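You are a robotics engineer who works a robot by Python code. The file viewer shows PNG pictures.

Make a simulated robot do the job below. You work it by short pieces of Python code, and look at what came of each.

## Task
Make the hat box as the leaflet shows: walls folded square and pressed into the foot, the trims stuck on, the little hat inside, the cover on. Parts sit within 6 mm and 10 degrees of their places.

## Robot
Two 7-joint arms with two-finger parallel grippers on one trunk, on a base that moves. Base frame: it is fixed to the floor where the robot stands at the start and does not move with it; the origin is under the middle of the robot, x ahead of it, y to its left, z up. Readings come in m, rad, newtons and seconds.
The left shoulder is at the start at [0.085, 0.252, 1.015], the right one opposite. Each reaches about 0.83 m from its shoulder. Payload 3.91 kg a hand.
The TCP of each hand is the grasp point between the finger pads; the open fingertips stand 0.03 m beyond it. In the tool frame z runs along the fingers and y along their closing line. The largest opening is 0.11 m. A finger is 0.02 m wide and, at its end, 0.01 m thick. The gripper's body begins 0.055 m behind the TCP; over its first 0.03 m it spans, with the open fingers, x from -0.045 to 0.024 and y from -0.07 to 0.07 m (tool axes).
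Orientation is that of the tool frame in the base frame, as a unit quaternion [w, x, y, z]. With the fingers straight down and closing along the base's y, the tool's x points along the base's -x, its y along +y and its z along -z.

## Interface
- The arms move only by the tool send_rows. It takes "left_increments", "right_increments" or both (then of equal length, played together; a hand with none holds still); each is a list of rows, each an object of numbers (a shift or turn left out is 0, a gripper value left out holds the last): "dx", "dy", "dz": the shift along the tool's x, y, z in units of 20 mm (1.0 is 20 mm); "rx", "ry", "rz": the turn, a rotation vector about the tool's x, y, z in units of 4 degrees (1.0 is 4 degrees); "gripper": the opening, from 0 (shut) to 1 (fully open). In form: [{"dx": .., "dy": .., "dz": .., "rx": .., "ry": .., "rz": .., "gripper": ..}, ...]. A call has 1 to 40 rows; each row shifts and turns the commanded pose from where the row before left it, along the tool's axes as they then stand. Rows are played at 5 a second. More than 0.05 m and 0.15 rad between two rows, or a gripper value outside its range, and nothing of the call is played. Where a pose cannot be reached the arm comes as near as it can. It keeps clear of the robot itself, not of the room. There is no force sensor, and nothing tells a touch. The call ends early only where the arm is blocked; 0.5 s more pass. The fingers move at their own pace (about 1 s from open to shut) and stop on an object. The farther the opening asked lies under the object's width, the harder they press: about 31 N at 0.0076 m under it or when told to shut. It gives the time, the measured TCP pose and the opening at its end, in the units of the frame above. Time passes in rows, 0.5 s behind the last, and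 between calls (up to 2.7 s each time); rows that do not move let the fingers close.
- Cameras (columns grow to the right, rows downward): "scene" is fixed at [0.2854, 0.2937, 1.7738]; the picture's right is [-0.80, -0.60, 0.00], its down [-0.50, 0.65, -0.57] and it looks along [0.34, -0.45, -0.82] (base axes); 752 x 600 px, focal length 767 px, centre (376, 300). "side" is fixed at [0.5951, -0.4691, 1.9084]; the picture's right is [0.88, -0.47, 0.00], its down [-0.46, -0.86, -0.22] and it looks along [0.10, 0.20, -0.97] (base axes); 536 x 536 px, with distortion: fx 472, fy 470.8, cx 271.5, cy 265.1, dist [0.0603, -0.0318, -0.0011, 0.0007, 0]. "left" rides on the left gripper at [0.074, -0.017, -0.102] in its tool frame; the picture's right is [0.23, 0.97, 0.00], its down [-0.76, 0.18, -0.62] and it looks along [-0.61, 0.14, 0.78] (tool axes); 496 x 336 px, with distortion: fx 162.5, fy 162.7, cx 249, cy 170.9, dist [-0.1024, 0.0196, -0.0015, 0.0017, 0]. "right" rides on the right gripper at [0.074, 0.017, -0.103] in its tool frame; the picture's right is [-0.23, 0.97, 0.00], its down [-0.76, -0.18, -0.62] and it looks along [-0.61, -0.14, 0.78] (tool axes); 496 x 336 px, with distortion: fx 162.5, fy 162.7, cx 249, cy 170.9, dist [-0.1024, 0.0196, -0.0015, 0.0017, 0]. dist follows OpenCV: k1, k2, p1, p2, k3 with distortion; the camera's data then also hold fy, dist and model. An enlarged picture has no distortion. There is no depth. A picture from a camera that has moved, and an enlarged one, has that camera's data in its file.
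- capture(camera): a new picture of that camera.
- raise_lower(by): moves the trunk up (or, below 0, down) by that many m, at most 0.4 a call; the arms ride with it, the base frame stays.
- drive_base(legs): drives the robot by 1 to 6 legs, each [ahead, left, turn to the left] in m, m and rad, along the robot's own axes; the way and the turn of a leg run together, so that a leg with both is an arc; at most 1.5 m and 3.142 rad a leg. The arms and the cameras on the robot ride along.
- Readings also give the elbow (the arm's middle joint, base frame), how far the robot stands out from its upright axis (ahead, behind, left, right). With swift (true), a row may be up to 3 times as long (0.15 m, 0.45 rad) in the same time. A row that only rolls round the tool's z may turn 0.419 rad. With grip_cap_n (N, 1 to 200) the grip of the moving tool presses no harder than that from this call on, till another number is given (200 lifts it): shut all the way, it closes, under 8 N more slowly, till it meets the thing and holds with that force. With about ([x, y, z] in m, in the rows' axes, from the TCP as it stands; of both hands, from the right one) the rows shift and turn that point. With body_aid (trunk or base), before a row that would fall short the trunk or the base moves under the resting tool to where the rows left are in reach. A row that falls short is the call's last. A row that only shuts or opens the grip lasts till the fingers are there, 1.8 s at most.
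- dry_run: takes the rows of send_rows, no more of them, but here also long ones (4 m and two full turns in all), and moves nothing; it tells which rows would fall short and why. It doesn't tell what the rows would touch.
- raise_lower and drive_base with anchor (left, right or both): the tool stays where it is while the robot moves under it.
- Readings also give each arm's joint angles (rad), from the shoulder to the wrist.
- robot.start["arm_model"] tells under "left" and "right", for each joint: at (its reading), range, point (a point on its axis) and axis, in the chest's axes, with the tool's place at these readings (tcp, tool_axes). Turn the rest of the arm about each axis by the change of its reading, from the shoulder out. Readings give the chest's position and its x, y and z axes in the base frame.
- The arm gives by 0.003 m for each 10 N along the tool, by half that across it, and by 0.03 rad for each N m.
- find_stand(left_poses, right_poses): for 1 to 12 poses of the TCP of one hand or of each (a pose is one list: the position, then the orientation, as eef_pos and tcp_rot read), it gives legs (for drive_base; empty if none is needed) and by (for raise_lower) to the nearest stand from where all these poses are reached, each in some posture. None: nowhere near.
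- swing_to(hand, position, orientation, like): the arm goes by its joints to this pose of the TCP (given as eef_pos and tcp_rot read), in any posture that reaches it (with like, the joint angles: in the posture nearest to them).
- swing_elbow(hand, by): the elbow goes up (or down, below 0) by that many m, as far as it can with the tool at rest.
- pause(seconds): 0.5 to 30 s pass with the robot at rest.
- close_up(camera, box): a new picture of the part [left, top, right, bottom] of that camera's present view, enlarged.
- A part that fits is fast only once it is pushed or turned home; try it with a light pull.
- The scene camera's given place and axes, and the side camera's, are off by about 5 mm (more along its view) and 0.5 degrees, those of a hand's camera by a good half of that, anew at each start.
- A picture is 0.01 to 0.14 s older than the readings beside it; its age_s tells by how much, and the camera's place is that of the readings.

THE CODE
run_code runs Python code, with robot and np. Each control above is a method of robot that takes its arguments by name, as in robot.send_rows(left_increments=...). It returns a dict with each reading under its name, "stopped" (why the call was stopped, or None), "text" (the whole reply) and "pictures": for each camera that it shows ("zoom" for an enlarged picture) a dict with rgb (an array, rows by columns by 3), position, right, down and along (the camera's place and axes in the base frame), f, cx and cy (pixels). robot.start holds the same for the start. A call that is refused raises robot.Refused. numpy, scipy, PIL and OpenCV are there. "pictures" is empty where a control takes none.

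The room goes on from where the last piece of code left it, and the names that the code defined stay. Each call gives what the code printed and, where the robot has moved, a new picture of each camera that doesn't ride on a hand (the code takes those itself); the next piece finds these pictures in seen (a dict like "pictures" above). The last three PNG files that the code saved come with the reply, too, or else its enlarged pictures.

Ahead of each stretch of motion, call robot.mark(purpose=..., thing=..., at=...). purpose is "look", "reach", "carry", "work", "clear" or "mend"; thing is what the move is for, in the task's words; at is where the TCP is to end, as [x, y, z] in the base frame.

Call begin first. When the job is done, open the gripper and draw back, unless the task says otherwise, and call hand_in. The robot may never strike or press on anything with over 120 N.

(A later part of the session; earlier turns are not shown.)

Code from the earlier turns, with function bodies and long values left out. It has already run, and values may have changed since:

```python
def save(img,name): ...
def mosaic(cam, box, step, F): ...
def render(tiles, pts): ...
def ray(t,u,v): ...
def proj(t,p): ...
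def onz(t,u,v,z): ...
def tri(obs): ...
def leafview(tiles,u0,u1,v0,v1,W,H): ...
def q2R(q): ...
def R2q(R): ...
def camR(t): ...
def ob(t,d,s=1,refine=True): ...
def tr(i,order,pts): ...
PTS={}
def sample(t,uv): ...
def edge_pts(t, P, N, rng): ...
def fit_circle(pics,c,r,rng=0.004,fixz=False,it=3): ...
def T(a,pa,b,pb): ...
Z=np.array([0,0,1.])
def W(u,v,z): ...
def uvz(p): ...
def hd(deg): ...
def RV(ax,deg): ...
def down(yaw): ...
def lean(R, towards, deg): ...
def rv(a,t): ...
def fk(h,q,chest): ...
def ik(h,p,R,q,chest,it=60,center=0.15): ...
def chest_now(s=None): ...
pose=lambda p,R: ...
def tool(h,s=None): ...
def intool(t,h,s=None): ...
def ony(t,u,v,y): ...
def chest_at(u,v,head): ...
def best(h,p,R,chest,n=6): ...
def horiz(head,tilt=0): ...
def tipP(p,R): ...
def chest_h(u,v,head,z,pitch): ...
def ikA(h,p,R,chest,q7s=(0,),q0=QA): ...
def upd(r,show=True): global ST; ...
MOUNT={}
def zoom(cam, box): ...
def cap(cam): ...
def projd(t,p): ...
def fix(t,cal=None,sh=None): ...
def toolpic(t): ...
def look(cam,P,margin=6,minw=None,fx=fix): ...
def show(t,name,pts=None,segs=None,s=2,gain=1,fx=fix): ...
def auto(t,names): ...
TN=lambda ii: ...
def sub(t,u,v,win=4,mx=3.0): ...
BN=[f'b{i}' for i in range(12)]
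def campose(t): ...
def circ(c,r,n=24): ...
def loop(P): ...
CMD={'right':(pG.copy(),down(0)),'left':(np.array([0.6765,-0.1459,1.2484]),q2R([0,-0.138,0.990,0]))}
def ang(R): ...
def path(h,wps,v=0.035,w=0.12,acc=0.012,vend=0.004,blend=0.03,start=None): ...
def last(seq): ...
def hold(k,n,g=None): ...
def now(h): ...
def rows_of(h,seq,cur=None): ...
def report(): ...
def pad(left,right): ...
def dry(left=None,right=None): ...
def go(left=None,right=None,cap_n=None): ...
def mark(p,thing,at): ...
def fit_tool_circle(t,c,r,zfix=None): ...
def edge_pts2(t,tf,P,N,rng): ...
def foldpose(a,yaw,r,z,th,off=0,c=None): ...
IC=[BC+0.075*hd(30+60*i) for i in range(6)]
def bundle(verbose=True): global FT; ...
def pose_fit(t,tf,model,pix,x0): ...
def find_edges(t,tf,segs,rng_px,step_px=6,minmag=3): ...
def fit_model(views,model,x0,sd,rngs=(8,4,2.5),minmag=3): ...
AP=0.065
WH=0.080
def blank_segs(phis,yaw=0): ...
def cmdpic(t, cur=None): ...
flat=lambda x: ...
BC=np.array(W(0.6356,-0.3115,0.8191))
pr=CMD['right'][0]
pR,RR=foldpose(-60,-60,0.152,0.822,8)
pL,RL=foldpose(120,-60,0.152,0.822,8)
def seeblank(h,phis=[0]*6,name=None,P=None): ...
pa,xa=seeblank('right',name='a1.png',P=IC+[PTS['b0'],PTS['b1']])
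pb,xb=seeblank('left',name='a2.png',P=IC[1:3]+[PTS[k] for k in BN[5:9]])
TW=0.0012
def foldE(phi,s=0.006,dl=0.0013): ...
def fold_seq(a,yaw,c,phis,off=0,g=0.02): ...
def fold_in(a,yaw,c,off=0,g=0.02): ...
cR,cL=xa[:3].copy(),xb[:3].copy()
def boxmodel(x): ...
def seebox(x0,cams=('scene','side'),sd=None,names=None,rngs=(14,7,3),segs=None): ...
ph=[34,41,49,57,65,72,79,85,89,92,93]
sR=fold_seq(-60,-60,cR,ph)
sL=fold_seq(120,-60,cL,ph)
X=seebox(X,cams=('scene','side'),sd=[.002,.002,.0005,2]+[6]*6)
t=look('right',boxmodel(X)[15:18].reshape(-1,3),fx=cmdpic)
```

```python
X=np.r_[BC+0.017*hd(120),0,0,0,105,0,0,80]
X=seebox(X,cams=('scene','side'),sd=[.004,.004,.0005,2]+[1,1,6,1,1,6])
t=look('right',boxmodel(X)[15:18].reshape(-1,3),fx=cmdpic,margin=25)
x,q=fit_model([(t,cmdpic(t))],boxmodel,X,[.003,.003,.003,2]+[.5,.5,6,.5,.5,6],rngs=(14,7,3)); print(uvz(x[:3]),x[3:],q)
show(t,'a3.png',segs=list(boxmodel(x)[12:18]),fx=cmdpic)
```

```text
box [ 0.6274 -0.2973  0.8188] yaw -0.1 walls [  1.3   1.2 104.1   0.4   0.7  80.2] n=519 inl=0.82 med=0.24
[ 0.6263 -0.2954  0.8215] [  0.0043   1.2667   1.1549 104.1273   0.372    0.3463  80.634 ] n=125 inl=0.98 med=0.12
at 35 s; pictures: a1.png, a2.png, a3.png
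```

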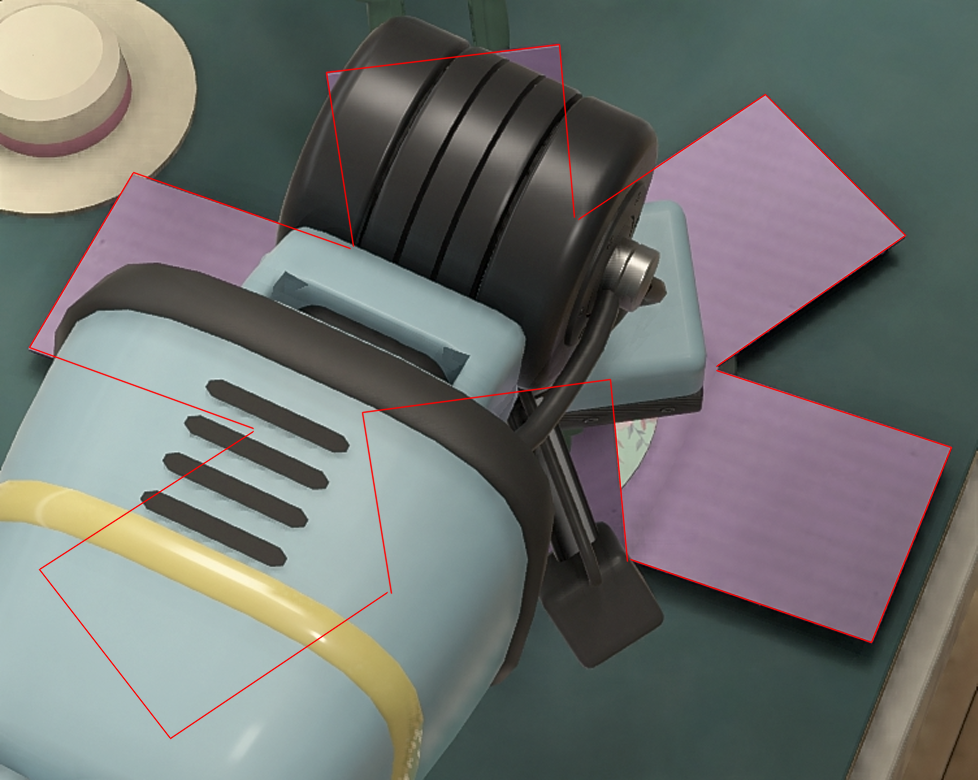

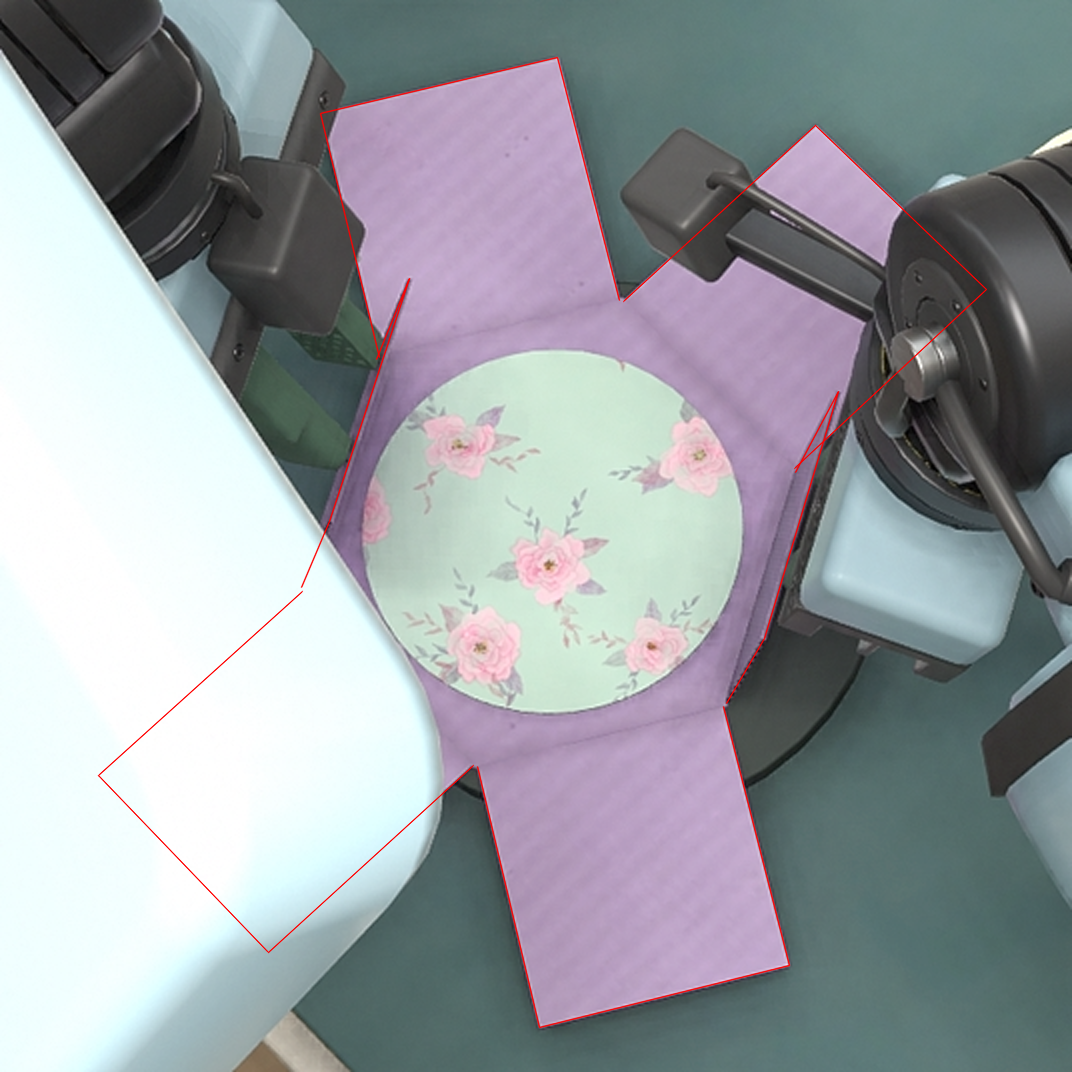

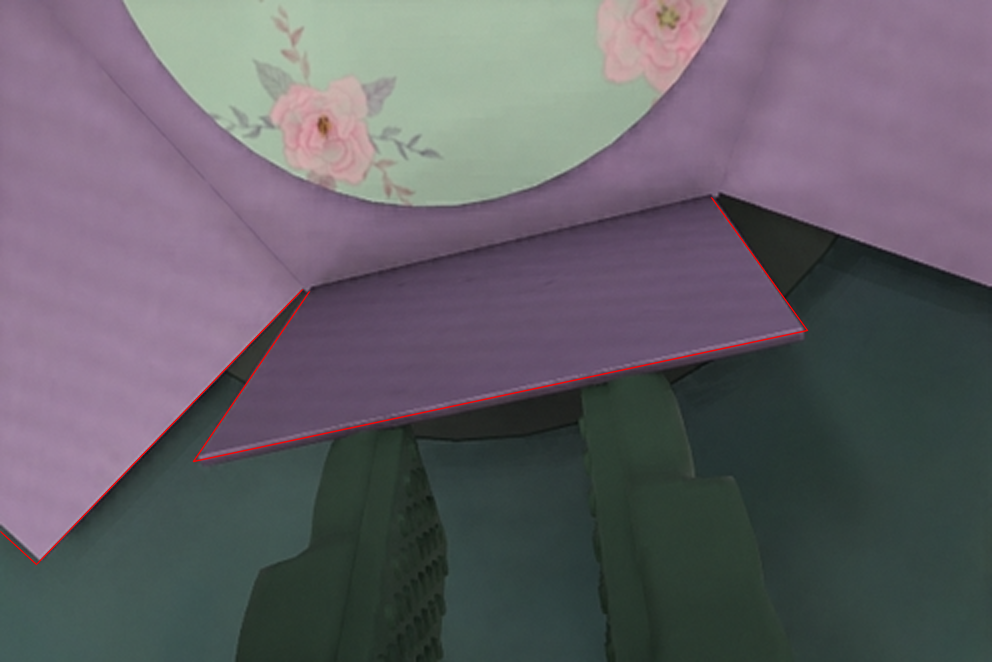

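```python
mark('clear','walls',CMD['left'][0]+0.03*hd(120))
sL=path('left',[(CMD['left'][0]+0.03*hd(120),)],v=0.009,acc=0.005)
sR=path('right',[(CMD['right'][0]+0.028*hd(-60)-0.006*Z,)],v=0.009,acc=0.005)
go(left=sL,right=sR)
X[6]=94;X[9]=70
X=seebox(X,cams=('scene','side'),sd=[.004,.004,.0005,2]+[1,1,10,1,1,10],rngs=(25,12,6,3))
t=look('right',boxmodel(X)[15:18].reshape(-1,3),fx=cmdpic,margin=25)
x,q=fit_model([(t,cmdpic(t))],boxmodel,X,[.003,.003,.003,2]+[.5,.5,6,.5,.5,6],rngs=(14,7,3)); print(uvz(x[:3]),x[3:],q)
show(t,'a3.png',segs=list(boxmodel(x)[12:18]),fx=cmdpic)
```

```text
["left joints allow a turn about the tool's z of: [0.873, -6.109]", "right joints allow a turn about the tool's z of: [4.189, -1.92]"]
t 36.4 rows 5 chest z 1.2142
left uvz [ 0.5801 -0.2144  0.9197] err mm [-1.1 -0.1  0.4] fk [-0.2  0.5  0. ] rot [-0.1  0.4 -0.1] grip 0.0196 q [ 1.61  0.8  -1.67  2.35 -2.07  1.26 -2.58]
right uvz [ 0.6886 -0.4034  0.9137] err mm [0.3 0.2 0.5] fk [0.3 0.3 0. ] rot [-0.2 -0.  -0. ] grip 0.02 q [ 1.44  0.49 -1.3   1.71 -1.74  1.51 -0.95]
box [ 0.6275 -0.2976  0.8189] yaw -0.2 walls [ 1.1  1.1 95.8  0.2  0.6 59.7] n=626 inl=0.88 med=0.23
[ 0.6263 -0.2957  0.8202] [-0.131   0.8158  1.0745 95.7702  0.2433  0.0973 59.7367] n=148 inl=1.00 med=0.10
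at 36 s; pictures: scene, side, a1.png, a2.png, a3.png
```

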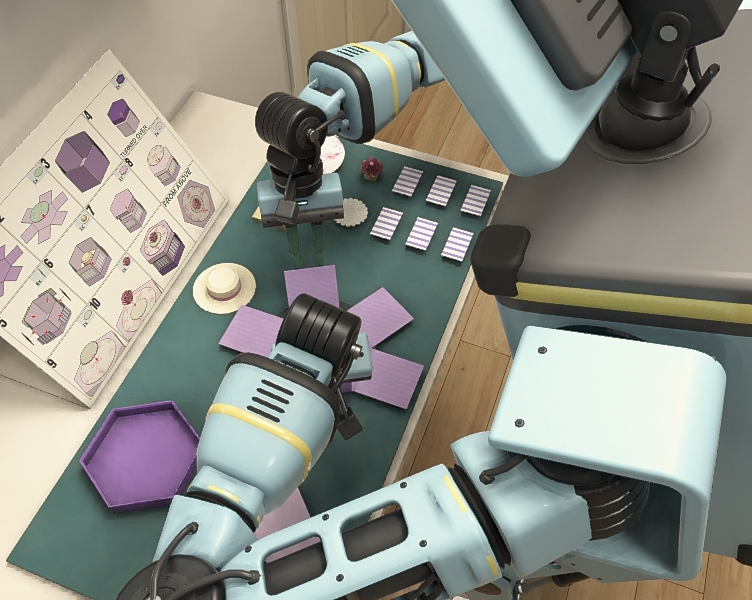

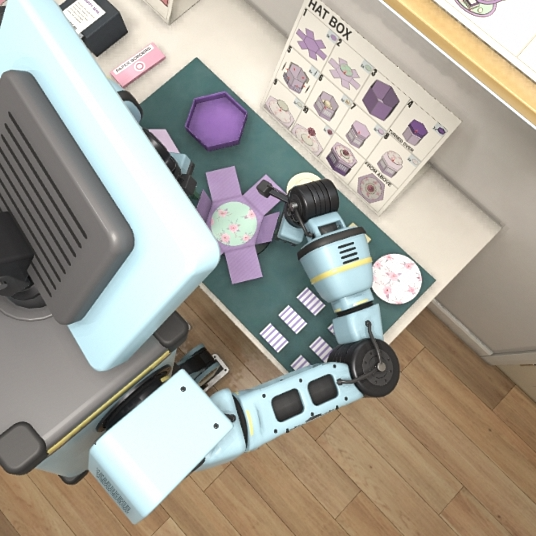

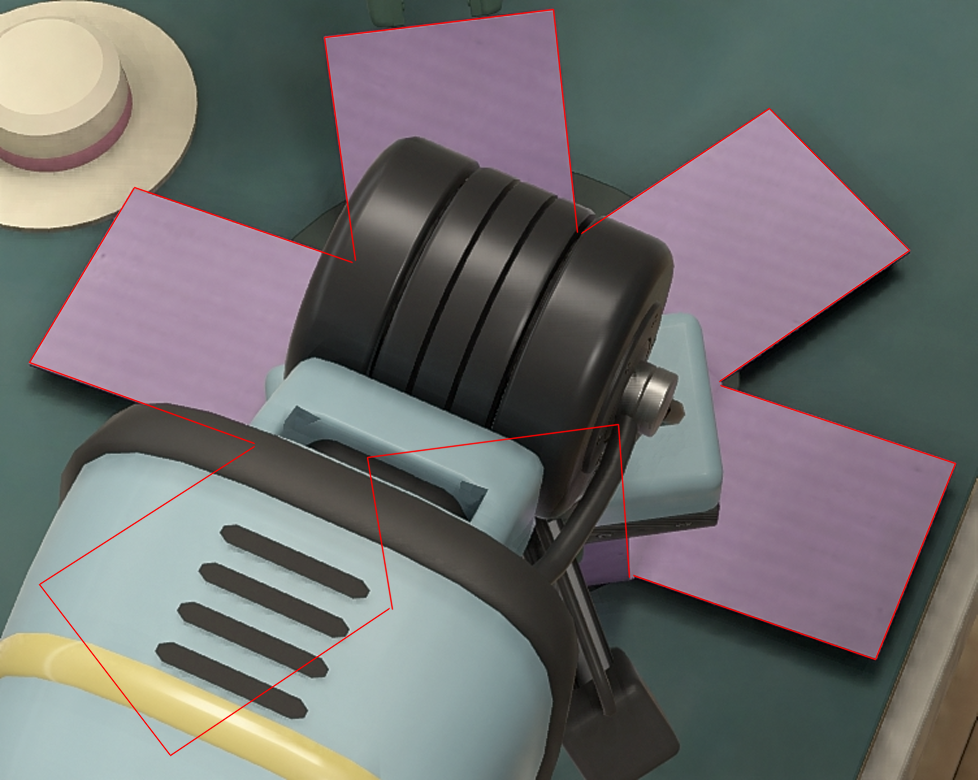

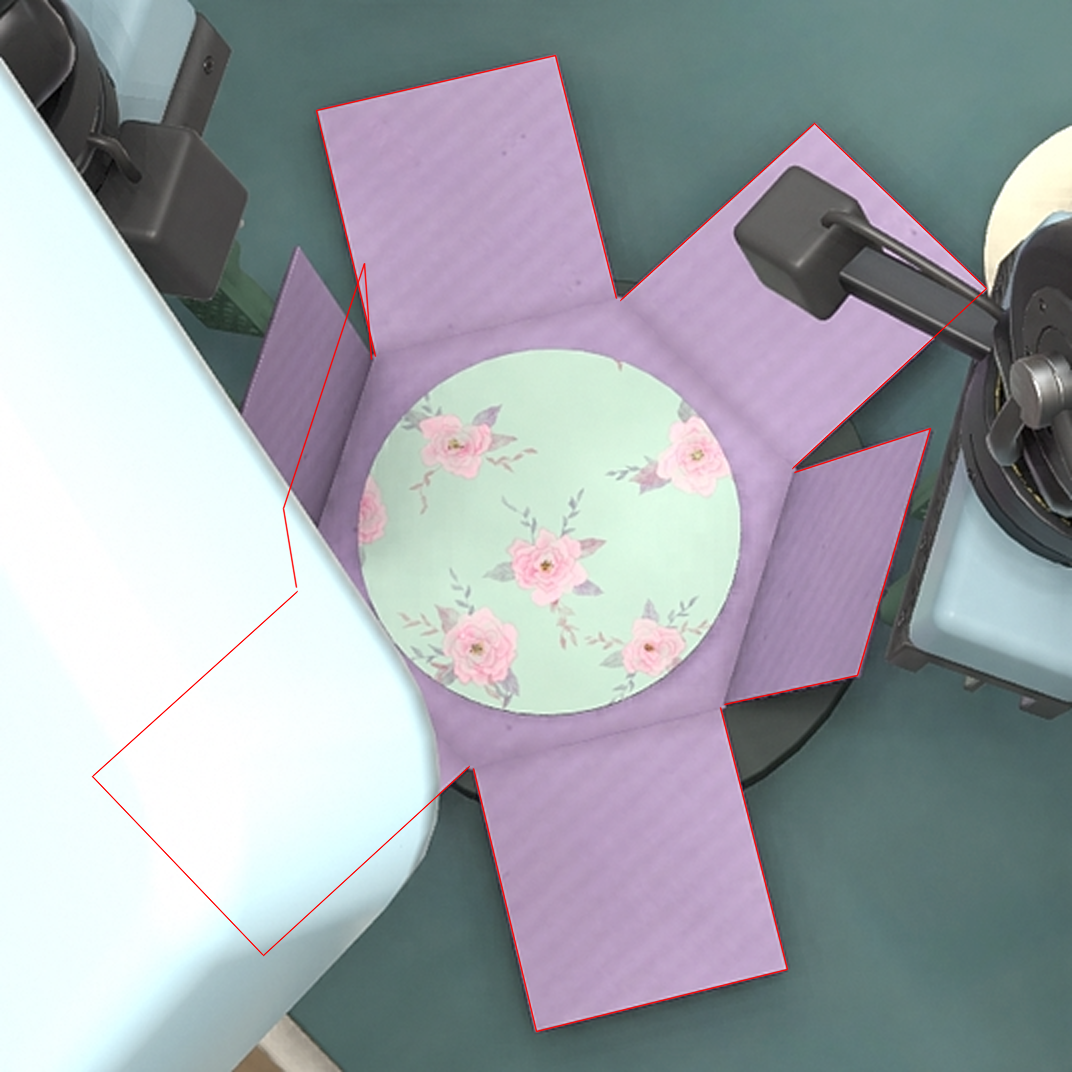

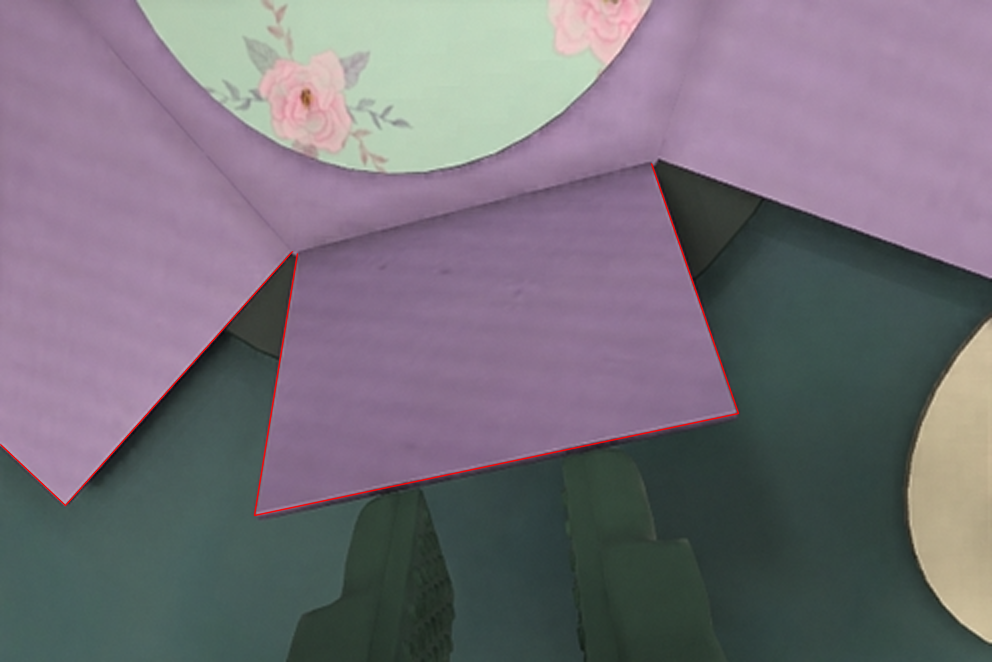

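```python
mark('clear','walls',CMD['left'][0]+0.028*hd(120))
sL=path('left',[(CMD['left'][0]+0.03*hd(120)+0.003*Z,)],v=0.011,acc=0.006)
sR=path('right',[(CMD['right'][0]+0.022*hd(-60)-0.012*Z,)],v=0.011,acc=0.006)
go(left=sL,right=sR)
def scanwall(X,i,views,lo=0,hi=130):
    best=[]
    for ph in np.arange(lo,hi,0.5):
        x=np.array(X,float); x[4+i]=ph; S=boxmodel(x)[3*i:3*i+3]; sc=0
        for t,tf in views:
            h,w=t['rgb'].shape[:2]
            for a,b in S:
                if min((a-tf['position'])@tf['along'],(b-tf['position'])@tf['along'])<0.02: continue
                ua,ub=proj(tf,a),proj(tf,b); Lp=np.linalg.norm(ub-ua)
                if Lp<5: continue
                d=(ub-ua)/Lp; n=np.array([-d[1],d[0]])*2; uv=ua+np.linspace(.1,.9,20)[:,None]*(ub-ua)
                ok=(uv.min(1)>3)&(uv[:,0]<w-4)&(uv[:,1]<h-4)
                sc+=np.minimum(np.linalg.norm(sample(t,uv+n)-sample(t,uv-n),axis=1),40)[ok].sum()/20
        best.append((sc,ph))
    return max(best)[1]
def views_of(X,cams):
    P=np.vstack([boxmodel(np.array(X,float)).reshape(-1,3),boxmodel(np.r_[X[:4],[90]*6]).reshape(-1,3)]); views=[]
    for c in cams:
        t=cap(c)
        if c in MOUNT:
            tf=cmdpic(t); uv=projd(tf,P); ok=((P-tf['position'])@tf['along']>0.04)&(uv[:,0]>0)&(uv[:,0]<496)&(uv[:,1]>0)&(uv[:,1]<220)
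            if ok.sum()<2: continue
            t=look(c,P[ok],fx=cmdpic); views.append((t,cmdpic(t)))
        else: t=look(c,P); views.append((t,fix(t)))
    return views
def seebox(x0,cams=('scene','side'),scan=(),sd=None,rngs=(10,5,2.5),pics=True):
    x0=np.array(x0,float); views=views_of(x0,cams)
    for i in scan: x0[4+i]=scanwall(x0,i,views,max(0,x0[4+i]-30),x0[4+i]+30)
    x,q=fit_model(views,boxmodel,x0,sd if sd is not None else [.003,.003,.001,2]+[3]*6,rngs=rngs)
    print(cams,'box',uvz(x[:3]),'yaw',round(x[3],1),'walls',x[4:].round(1),q)
    if pics:
        for i,(t,tf) in enumerate(views[-3:]): show(t,f'a{i+1}.png',segs=list(boxmodel(x)),fx=lambda _:tf,s={'scene':1.2,'side':1.6}.get(t['cam'],2),gain=1.15)
    return x
X[6]=72;X[9]=52
X=seebox(X,scan=(2,5))
seebox(X,cams=('right',),pics=False); seebox(X,cams=('left',),pics=False)
```

```text
["left joints allow a turn about the tool's z of: [0.873, -6.109]", "right joints allow a turn about the tool's z of: [4.189, -1.92]"]
t 37.6 rows 5 chest z 1.2142
left uvz [ 0.5651 -0.1884  0.9227] err mm [ 0.4  1.1 -1.2] fk [0.2 0.  0.2] rot [-0.2  0.3 -0.1] grip 0.0196 q [ 1.6   0.9  -1.67  2.43 -2.08  1.25 -2.61]
right uvz [ 0.6996 -0.4224  0.9017] err mm [ 0.9  0.3 -0.1] fk [0.3 1.5 0.2] rot [-0.1  0.1 -0. ] grip 0.02 q [ 1.42  0.52 -1.3   1.67 -1.74  1.49 -1.02]
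('scene', 'side') box [ 0.6275 -0.2974  0.819 ] yaw -0.2 walls [ 0.9  1.  67.6  0.4  0.6 48. ] n=643 inl=0.93 med=0.20
('right',) box [ 0.6262 -0.2966  0.8205] yaw -0.2 walls [ 0.5  1.  67.6  0.7  0.2 47.9] n=173 inl=1.00 med=0.09
('left',) box [ 0.6271 -0.2958  0.8196] yaw -0.2 walls [ 1.1  1.1 67.6 -0.   0.1 47.5] n=200 inl=0.96 med=0.12
at 38 s; pictures: scene, side, a1.png, a2.png
```

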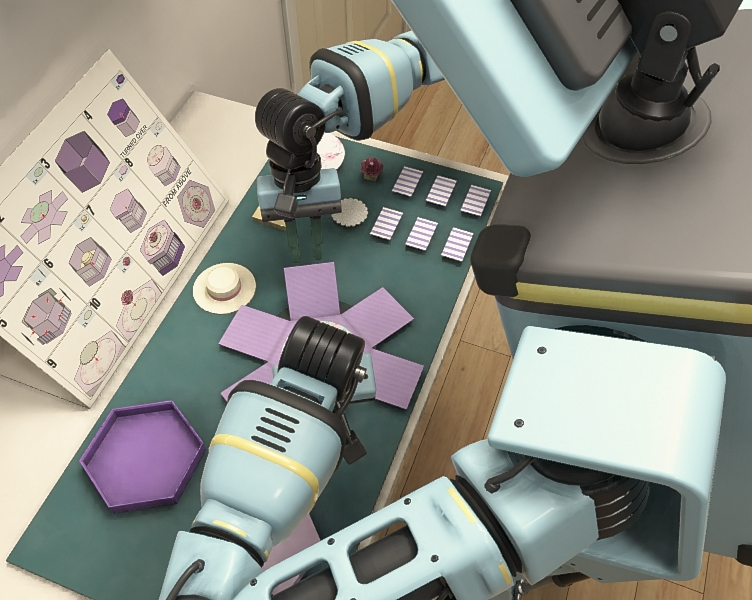

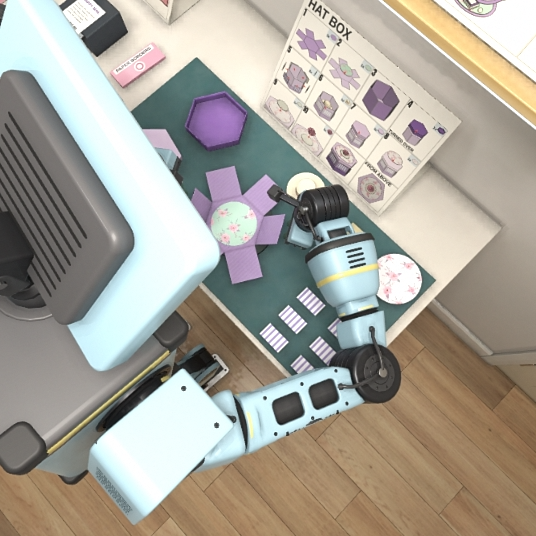

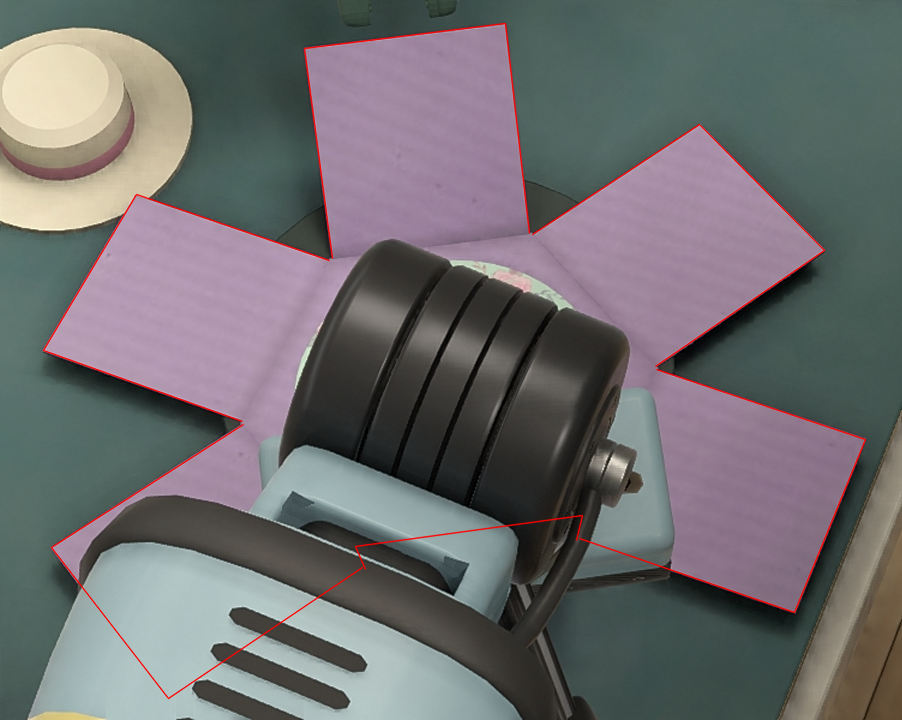

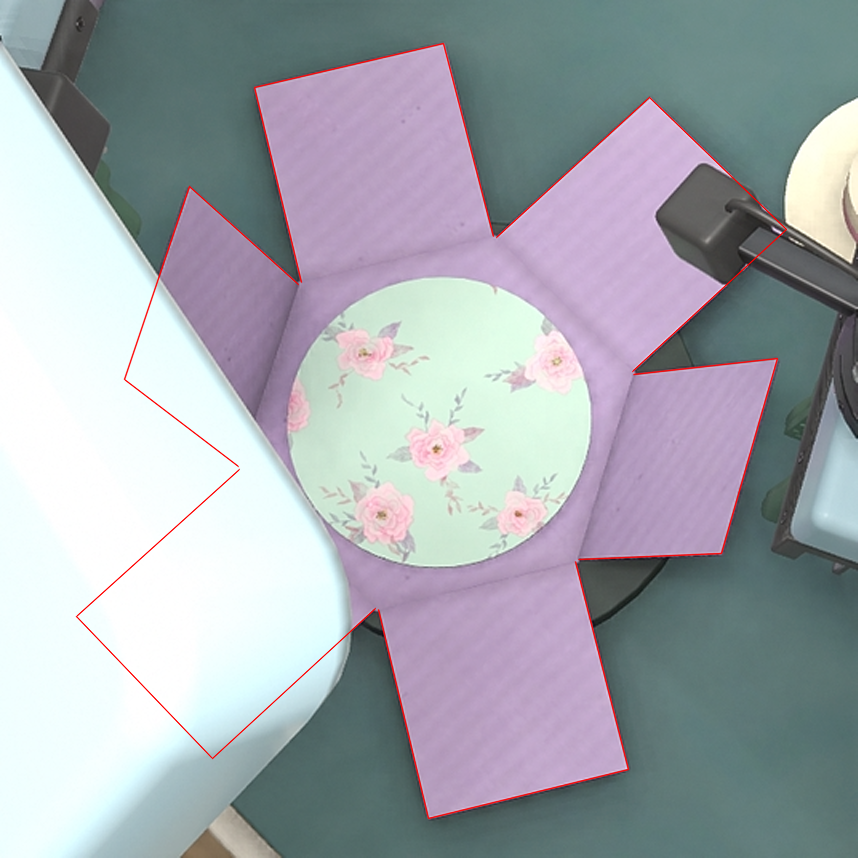

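```python
from scipy.spatial import cKDTree
def boxpts(lo,hi,d=0.005):
    g=[np.linspace(a,b,max(2,int((b-a)/d)+1)) for a,b in zip(lo,hi)]; P=np.stack(np.meshgrid(*g,indexing='ij'),-1).reshape(-1,3)
    return P[((np.abs(P-lo)<1e-9)|(np.abs(P-hi)<1e-9)).any(1)]
def hand_pts(h,w,fingers=True):
    P=[]
    for sg in (1,-1):
        F=[boxpts([-.016,w/2,-.055],[.016,w/2+.022,-.037])]
        if fingers: F+=[boxpts([-.01,w/2,.012],[.01,w/2+.01,.03]),boxpts([-.011,w/2,-.037],[.011,w/2+.017,.012])]
        P+=[f*[1,sg,1] for f in F]
    P.append(boxpts([-.045,-.066,-.115],[.024,.066,-.055],.007))
    y=MOUNT[h][0][1]; P.append(boxpts([.062,y-.018,-.132],[.10,y+.018,-.095],.007)); P.append(boxpts([.03,y-.012,-.15],[.08,y+.012,-.125],.007))
    a=np.linspace(0,2*np.pi,30,endpoint=False)
    for z,r in ((-.125,.042),(-.14,.045),(-.155,.05),(-.17,.058),(-.19,.06),(-.21,.058),(-.23,.045)): P.append(np.stack([r*np.cos(a),r*np.sin(a),z+0*a],1))
    return np.vstack(P)
def hand_w(h,k,fingers=True): return k[0]+hand_pts(h,k[2],fingers)@k[1].T
def wall_pts(X,ii):
    S=boxmodel(np.array(X,float)); P=[]
    for i in ii:
        a,b,c=S[3*i][0],S[3*i][1],S[3*i+2][1]; s,t=np.meshgrid(np.linspace(0,1,21),np.linspace(0,1,21)); P.append(a+s.reshape(-1,1)*(b-a)+t.reshape(-1,1)*(c-a))
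    return np.vstack(P)
def gap(A,B): return round(float(cKDTree(A).query(B)[0].min())*1000)
TW=0.0015
def foldE(phi,thend=40,dl=0.0013):
    th=np.interp(phi,[0,15,128],[8,8,thend]); s=np.interp(phi,[70,110],[.006,.010]); f=np.radians(phi); d=np.array([np.cos(f),np.sin(f)]); n=np.array([np.sin(f),-np.cos(f)])
    L=WH-dl*np.interp(phi,[0,45,65],[1,1,0]); cor=np.array([AP,0])+L*d+TW*n
    t=np.radians(th); up=np.array([np.sin(t),np.cos(t)]) if phi<90-th else d
    return cor-s*up,th
def fold_seq(a,yaw,c,phis,off=0,g=0.02,thend=40):
    out=[]
    for ph in phis:
        (r,z),th=foldE(ph,thend); out.append((*foldpose(a,yaw,r,c[2]+z,th,off,c),g))
    return out
def tip_pose(R,p,w):  # TCP such that the tips' middle is over p (xy) and the lowest tip corner at p.z
    cs=np.array([[sx*.01,sy*(w/2+.009),.03] for sx in(1,-1) for sy in (1,-1)])@R.T
    o=p-0.03*R[:,2]; o[2]=p[2]-cs[:,2].min(); return o
cB=W(0.6267,-0.2962,0.8200)
RH=lean(down(-60),60,16); H1=(tip_pose(RH,cB+0.032*hd(65)+(0.0009-0.003)*Z,0.0),RH,0.0)
HP=hand_w('left',H1); print('holder-wall120',gap(HP,wall_pts(X,[2])))
for a,yaw in ((-60,-60),(180,0),(-120,60)):
    k=fold_seq(a,yaw,cB,[130])[0]; x=X.copy(); x[4+(a//60)%6]=130
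    m,q,_=ikA('right',k[0],k[1],chest_now(),(-1.8,))
    print(a,'hands',gap(HP,hand_w('right',k)),'holder-wall',gap(HP,wall_pts(x,[(a//60)%6])),round(m,2),q.round(2))
print(ikA('left',H1[0],H1[1],chest_now(),(-1.8,))[:2])
pl=CMD['left'][0]
sL=path('left',[(pl+0.03*Z-0.01*hd(120),),(H1[0]+0.098*Z+0.01*hd(60),RH,0.0),(H1[0]+0.012*Z,),(H1[0],)],v=0.025,vend=0.002,blend=0.015)
print([gap(hand_w('left',k),wall_pts(X,[2])) for k in sL])
phs=[44,48,54,62,71,80,89,98,107,115,121,125,127,128]
sR=fold_seq(-60,-60,cB,phs)
sR[0]=(sR[1][0]+0.004*hd(-60),sR[1][1],0.02)
dry(left=sL,right=hold(now('right'),len(sL))+sR)
```

```text
holder-wall120 35
-60 hands 30 holder-wall 28 0.8 [ 1.34  0.46 -1.34  1.64 -1.45  1.21 -1.1 ]
180 hands 13 holder-wall 16 0.31 [ 1.83 -0.1  -2.11  2.08 -2.43  1.63 -0.78]
-120 hands 32 holder-wall 40 0.29 [ 1.26  0.61 -1.52  2.22 -2.56  1.03 -2.52]
(np.float64(0.07197775127496886), array([ 1.5878,  0.5427, -1.7234,  1.8067, -1.6945,  1.1437, -2.93  ]))
[14, 25, 28, 28, 41, 59, 59, 51, 43, 37, 35]
every row is in reach
at 38 s; pictures: scene, side
```

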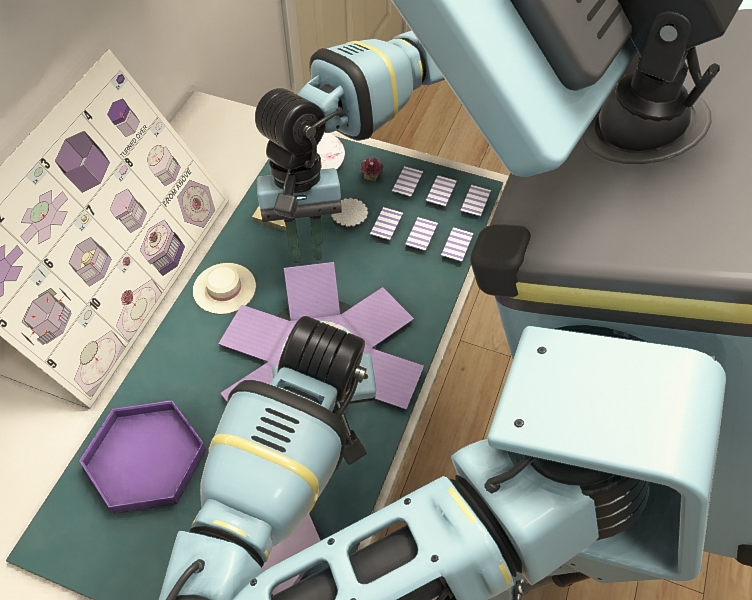

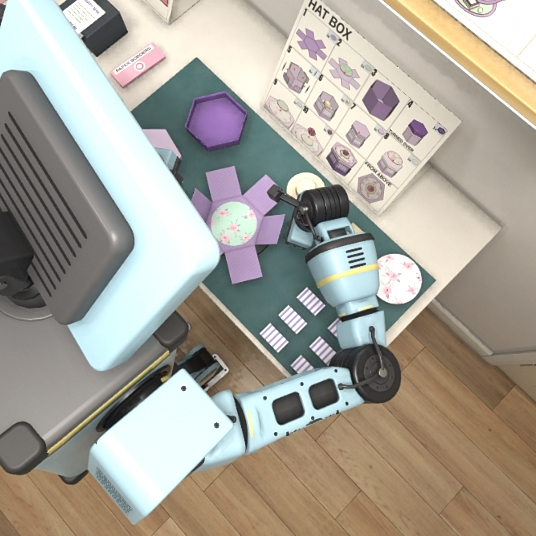

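```python
ENDS=[]
for a,yaw in ((-60,-60),(180,0),(-120,60)):
    k=fold_seq(a,yaw,cB,[130])[0]; x=X.copy(); x[4+(a//60)%6]=130
    ENDS.append(cKDTree(np.vstack([hand_w('right',k),wall_pts(x,[(a//60)%6])])))
ENDS.append(cKDTree(wall_pts(X,[2])))
res=[]
for yaw in (-50,-40,-30):
  for ld in (40,50,60):
    for la in (18,24):
      for pd2 in (40,55,70):
        R=lean(down(yaw),ld,la); k=(tip_pose(R,cB+0.03*hd(pd2)-0.0021*Z,0),R,0.0); HP=hand_w('left',k)
        g=[round(e.query(HP)[0].min()*1000) for e in ENDS]; res.append((min(g),yaw,ld,la,pd2,g,round(HP[hand_pts('left',0)[:,2]<-.03,2].min(),3)))
res.sort(reverse=True)
for r in res[:8]:
    R=lean(down(r[1]),r[2],r[3]); print(r,ikA('left',tip_pose(R,cB+0.03*hd(r[4]),0),R,chest_now(),(-1.8,))[1].round(2))
```

```text
(22, -40, 60, 24, 55, [23, 22, 45, 35], np.float64(0.871)) [ 1.39  0.58 -1.47  1.75 -1.67  1.23 -2.74]
(22, -50, 60, 24, 55, [25, 22, 44, 38], np.float64(0.871)) [ 1.42  0.58 -1.51  1.75 -1.64  1.2  -2.91]
(22, -50, 50, 24, 55, [22, 25, 44, 38], np.float64(0.871)) [ 1.4   0.54 -1.47  1.69 -1.62  1.3  -2.93]
(21, -50, 40, 24, 70, [22, 21, 41, 32], np.float64(0.871)) [ 1.39  0.51 -1.45  1.66 -1.61  1.38 -2.92]
(20, -50, 50, 18, 55, [20, 20, 33, 39], np.float64(0.874)) [ 1.49  0.52 -1.58  1.73 -1.67  1.27 -2.83]
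(19, -40, 50, 24, 70, [24, 19, 45, 29], np.float64(0.871)) [ 1.38  0.55 -1.44  1.72 -1.64  1.31 -2.75]
(19, -40, 50, 24, 55, [19, 25, 46, 36], np.float64(0.871)) [ 1.38  0.53 -1.44  1.69 -1.63  1.32 -2.76]
(19, -50, 50, 24, 70, [28, 19, 44, 31], np.float64(0.871)) [ 1.4   0.56 -1.47  1.72 -1.62  1.29 -2.92]
at 38 s; pictures: none, as the robot has not moved
```

```python
RH=lean(down(-40),60,24); H1=(tip_pose(RH,cB+0.03*hd(55)-0.0020*Z,0.0),RH,0.0)
pl=CMD['left'][0]
sL=path('left',[(pl+0.03*Z-0.01*hd(120),),(H1[0]+0.092*Z+0.005*hd(60),RH,0.0),(H1[0]+0.012*Z,),(H1[0],)],v=0.025,vend=0.0015,blend=0.015)
print([gap(hand_w('left',k),wall_pts(X,[2])) for k in sL])
mark('reach','floor of the blank, to hold it down',H1[0])
go(left=sL)
X=seebox(X,cams=('scene','side'),pics=False); xr=seebox(X,cams=('right',),pics=False)
cB=xr[:3].copy()
sR=fold_seq(-60,-60,cB,phs); sR[0]=(sR[1][0]+0.004*hd(-60),sR[1][1],0.02)
mark('work','walls, folded up',sR[-1][0])
go(right=sR)
X[9]=128
X=seebox(X,scan=(5,),cams=('scene','side'),pics=False)
xr=seebox(X,cams=('right',)); 
t=look('left',boxmodel(X)[15:18].reshape(-1,3),fx=cmdpic,margin=40); show(t,'a2.png')
```

```text
[14, 25, 28, 24, 33, 50, 64, 59, 50, 42, 37, 35]
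["left joints allow a turn about the tool's z of: [0.175, -5.76]"]
t 40.5 rows 12 chest z 1.2139
left uvz [ 0.65   -0.2611  0.8497] err mm [1.  0.7 2. ] fk [1.5 0.2 1.2] rot [-0.2 -0.1 -0.2] grip 0.0 q [ 1.48  0.58 -1.59  1.74 -1.6   1.14 -2.75]
right uvz [ 0.6996 -0.4224  0.9017] err mm [0.5 0.3 0. ] fk [ 0.4  0.5 -0.8] rot [-0.2 -0.  -0. ] grip 0.02 q [ 1.42  0.52 -1.3   1.67 -1.74  1.49 -1.02]
('scene', 'side') box [ 0.6275 -0.2976  0.819 ] yaw -0.2 walls [ 1.   0.7 67.3  0.1  0.6 48. ] n=593 inl=0.90 med=0.15
('right',) box [ 0.6265 -0.2968  0.8203] yaw -0.1 walls [ 0.4  0.7 67.3  0.8  0.3 47.9] n=174 inl=1.00 med=0.06
["right joints allow a turn about the tool's z of: [4.014, -1.92]"]
t 43.5 rows 14 chest z 1.2138
left uvz [ 0.65   -0.2611  0.8497] err mm [1.1 0.6 2.2] fk [ 0.7 -0.1  1.2] rot [-0.2 -0.1 -0.2] grip 0.0 q [ 1.48  0.58 -1.59  1.74 -1.6   1.14 -2.75]
right uvz [ 0.6515 -0.3401  0.8929] err mm [ 1.1 -2.1  1.4] fk [ 1.  -2.1  0.5] rot [-0.1 -0.1 -0.1] grip 0.02 q [ 1.24  0.44 -1.19  1.64 -1.53  1.32 -1.09]
('scene', 'side') box [ 0.6275 -0.2976  0.819 ] yaw -0.2 walls [  1.3   0.7  66.9   0.2   0.8 125.6] n=524 inl=0.86 med=0.19
('right',) box [ 0.6265 -0.2947  0.8188] yaw -0.2 walls [  0.    5.7  68.4   0.6   0.5 125. ] n=218 inl=0.91 med=0.12
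at 44 s; pictures: scene, side, a1.png, a2.png
```

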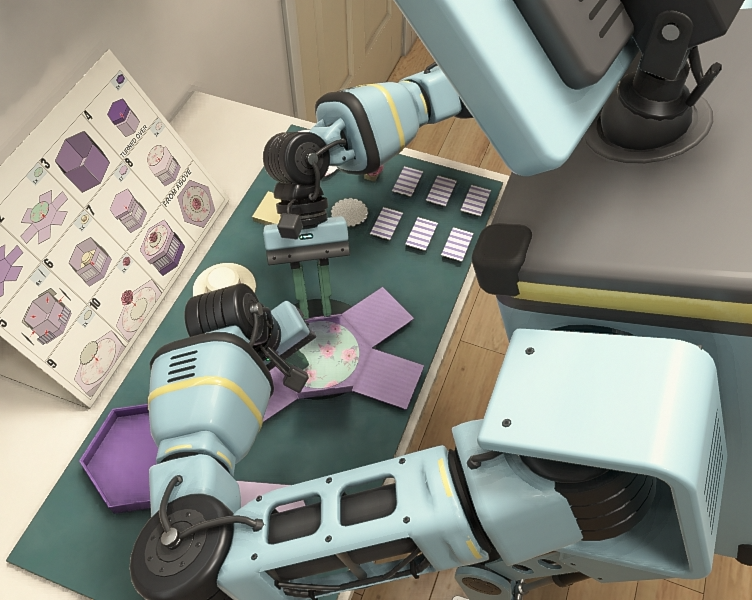

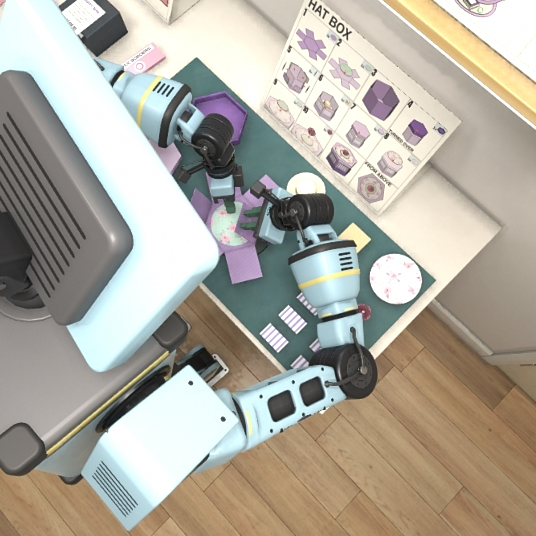

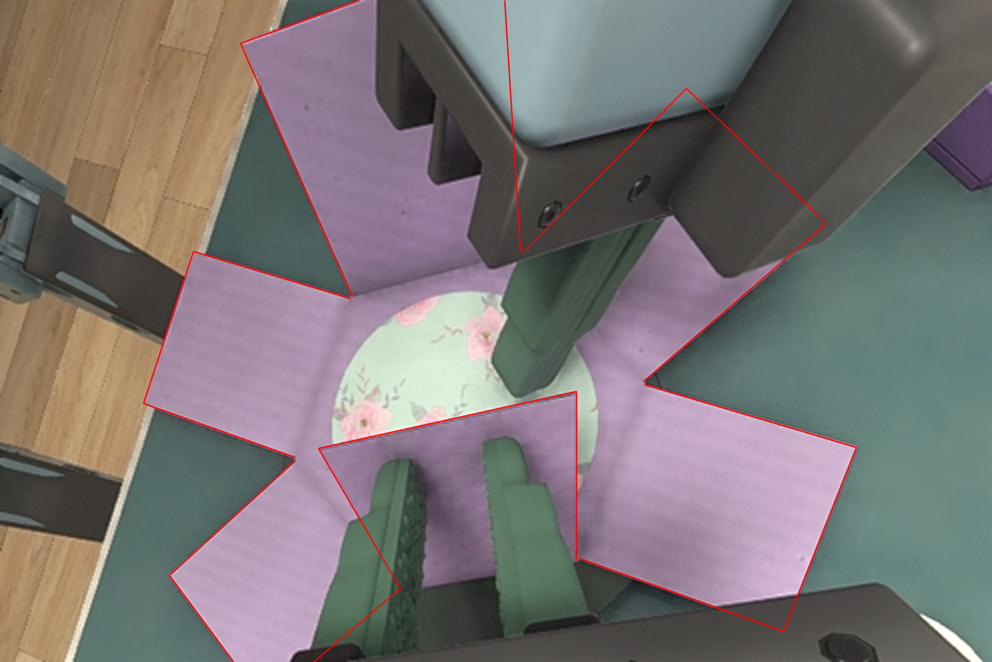

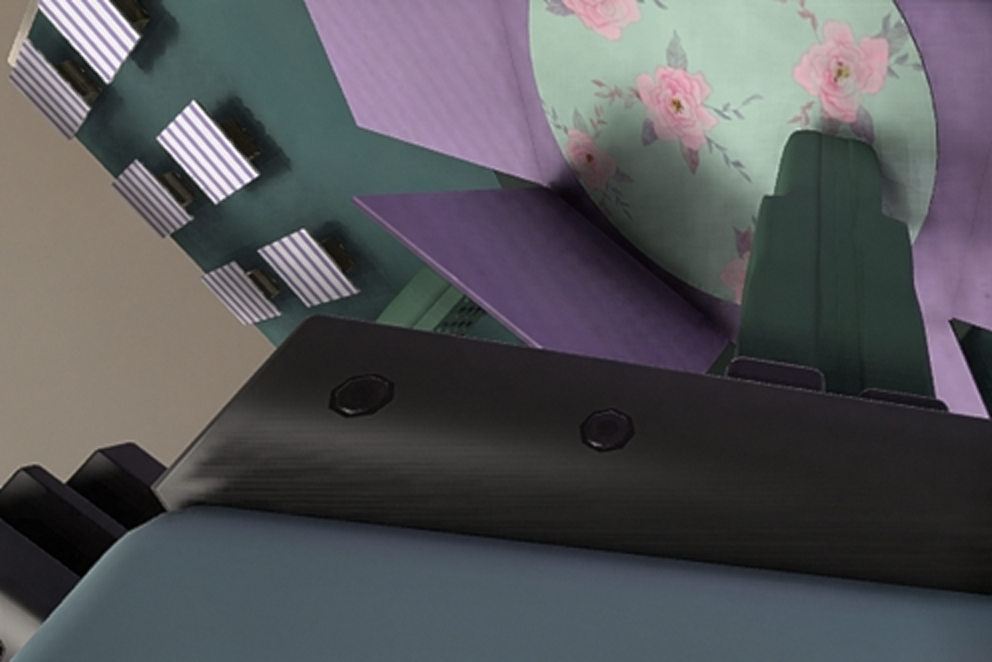

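```python
def fold_back(a,yaw,c,phis,thend=40,off=0,g=0.02):
    out=[]
    for ph in phis:
        th=np.interp(ph,[78,128],[20,thend]); f=np.radians(ph); d=np.array([np.cos(f),np.sin(f)]); n=np.array([np.sin(f),-np.cos(f)])
        r,z=np.array([AP,0])+(WH-0.010)*d+TW*n
        out.append((*foldpose(a,yaw,r,c[2]+z,th,off,c),g))
    return out
sR=fold_seq(-60,-60,cB,[130,130.2])+fold_back(-60,-60,cB,[126,118,108,98,88,80,76])
go(right=sR)
X[9]=88
X=seebox(X,scan=(5,),cams=('scene','side'),pics=False)
xr=seebox(X,cams=('right',)); 
```

```text
["right joints allow a turn about the tool's z of: [4.189, -1.92]"]
t 45.8 rows 9 chest z 1.2138
left uvz [ 0.65   -0.2611  0.8497] err mm [1.2 0.7 2.2] fk [ 0.5 -0.   1.2] rot [-0.2 -0.1 -0.2] grip 0.0 q [ 1.48  0.58 -1.59  1.74 -1.6   1.14 -2.75]
right uvz [ 0.678  -0.386   0.9126] err mm [0.9 1.8 0.7] fk [ 0.9  0.4 -0.5] rot [ 0.1  0.1 -0.1] grip 0.02 q [ 1.41  0.47 -1.28  1.71 -1.7   1.47 -0.94]
('scene', 'side') box [ 0.6275 -0.2974  0.8189] yaw -0.2 walls [ 1.3  0.8 67.   0.2  0.7 84.2] n=551 inl=0.88 med=0.19
('right',) box [ 0.6258 -0.2969  0.8193] yaw -0.1 walls [ 0.4  0.7 67.   0.4  0.6 84.1] n=202 inl=0.95 med=0.09
at 46 s; pictures: scene, side, a1.png
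```

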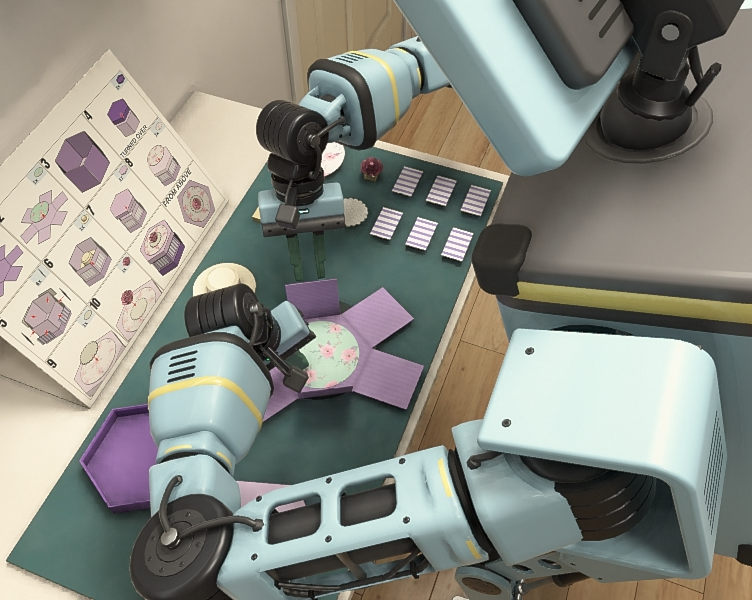

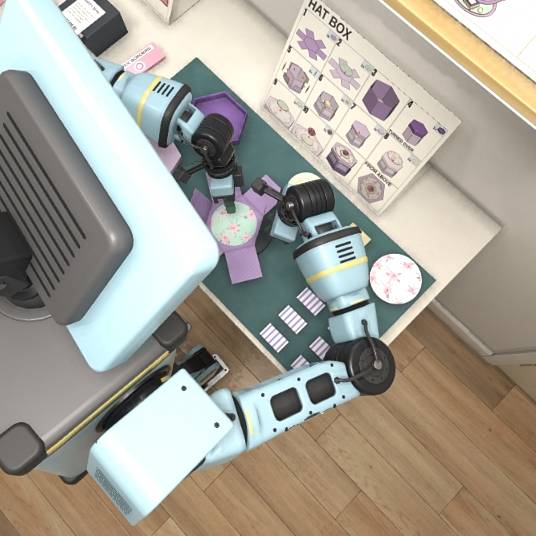

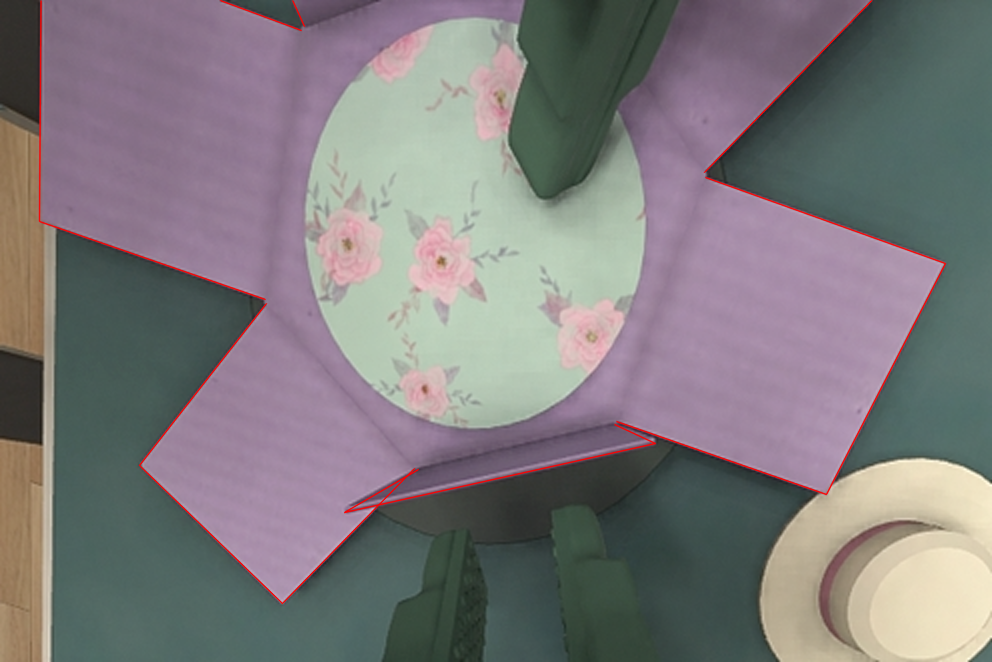

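```python
sR=fold_back(-60,-60,cB,[84,95,108,120,129,135,137.5,138,138,134,124,112,100,89,82,79])
k=sR[8]; x=X.copy(); x[9]=137; print(gap(hand_w('left',H1),hand_w('right',k)),gap(hand_w('left',H1),wall_pts(x,[5])))
dry(right=sR)
go(right=sR)
X[9]=90
X=seebox(X,scan=(5,),cams=('scene','side'),pics=False)
xr=seebox(X,cams=('right',)); 
```

```text
22 15
every row is in reach
["right joints allow a turn about the tool's z of: [4.014, -1.92]"]
t 49.3 rows 16 chest z 1.2138
left uvz [ 0.65   -0.2611  0.8497] err mm [1.1 0.9 2.2] fk [0.7 0.2 1.1] rot [-0.2 -0.1 -0.2] grip 0.0 q [ 1.48  0.58 -1.59  1.74 -1.6   1.14 -2.75]
right uvz [ 0.6763 -0.3831  0.9133] err mm [ 0.9 -1.4  0.3] fk [ 0.6 -0.9 -0.5] rot [-0.1  0.2 -0.3] grip 0.02 q [ 1.4   0.47 -1.28  1.71 -1.7   1.47 -0.94]
('scene', 'side') box [ 0.6267 -0.2945  0.819 ] yaw -0.9 walls [ 2.   0.8 68.6 -0.   0.5 89.7] n=525 inl=0.80 med=0.23
('right',) box [ 0.6257 -0.2929  0.819 ] yaw -0.6 walls [ 0.8  1.2 68.6  0.   0.6 89.8] n=200 inl=0.95 med=0.10
at 49 s; pictures: scene, side, a1.png
```

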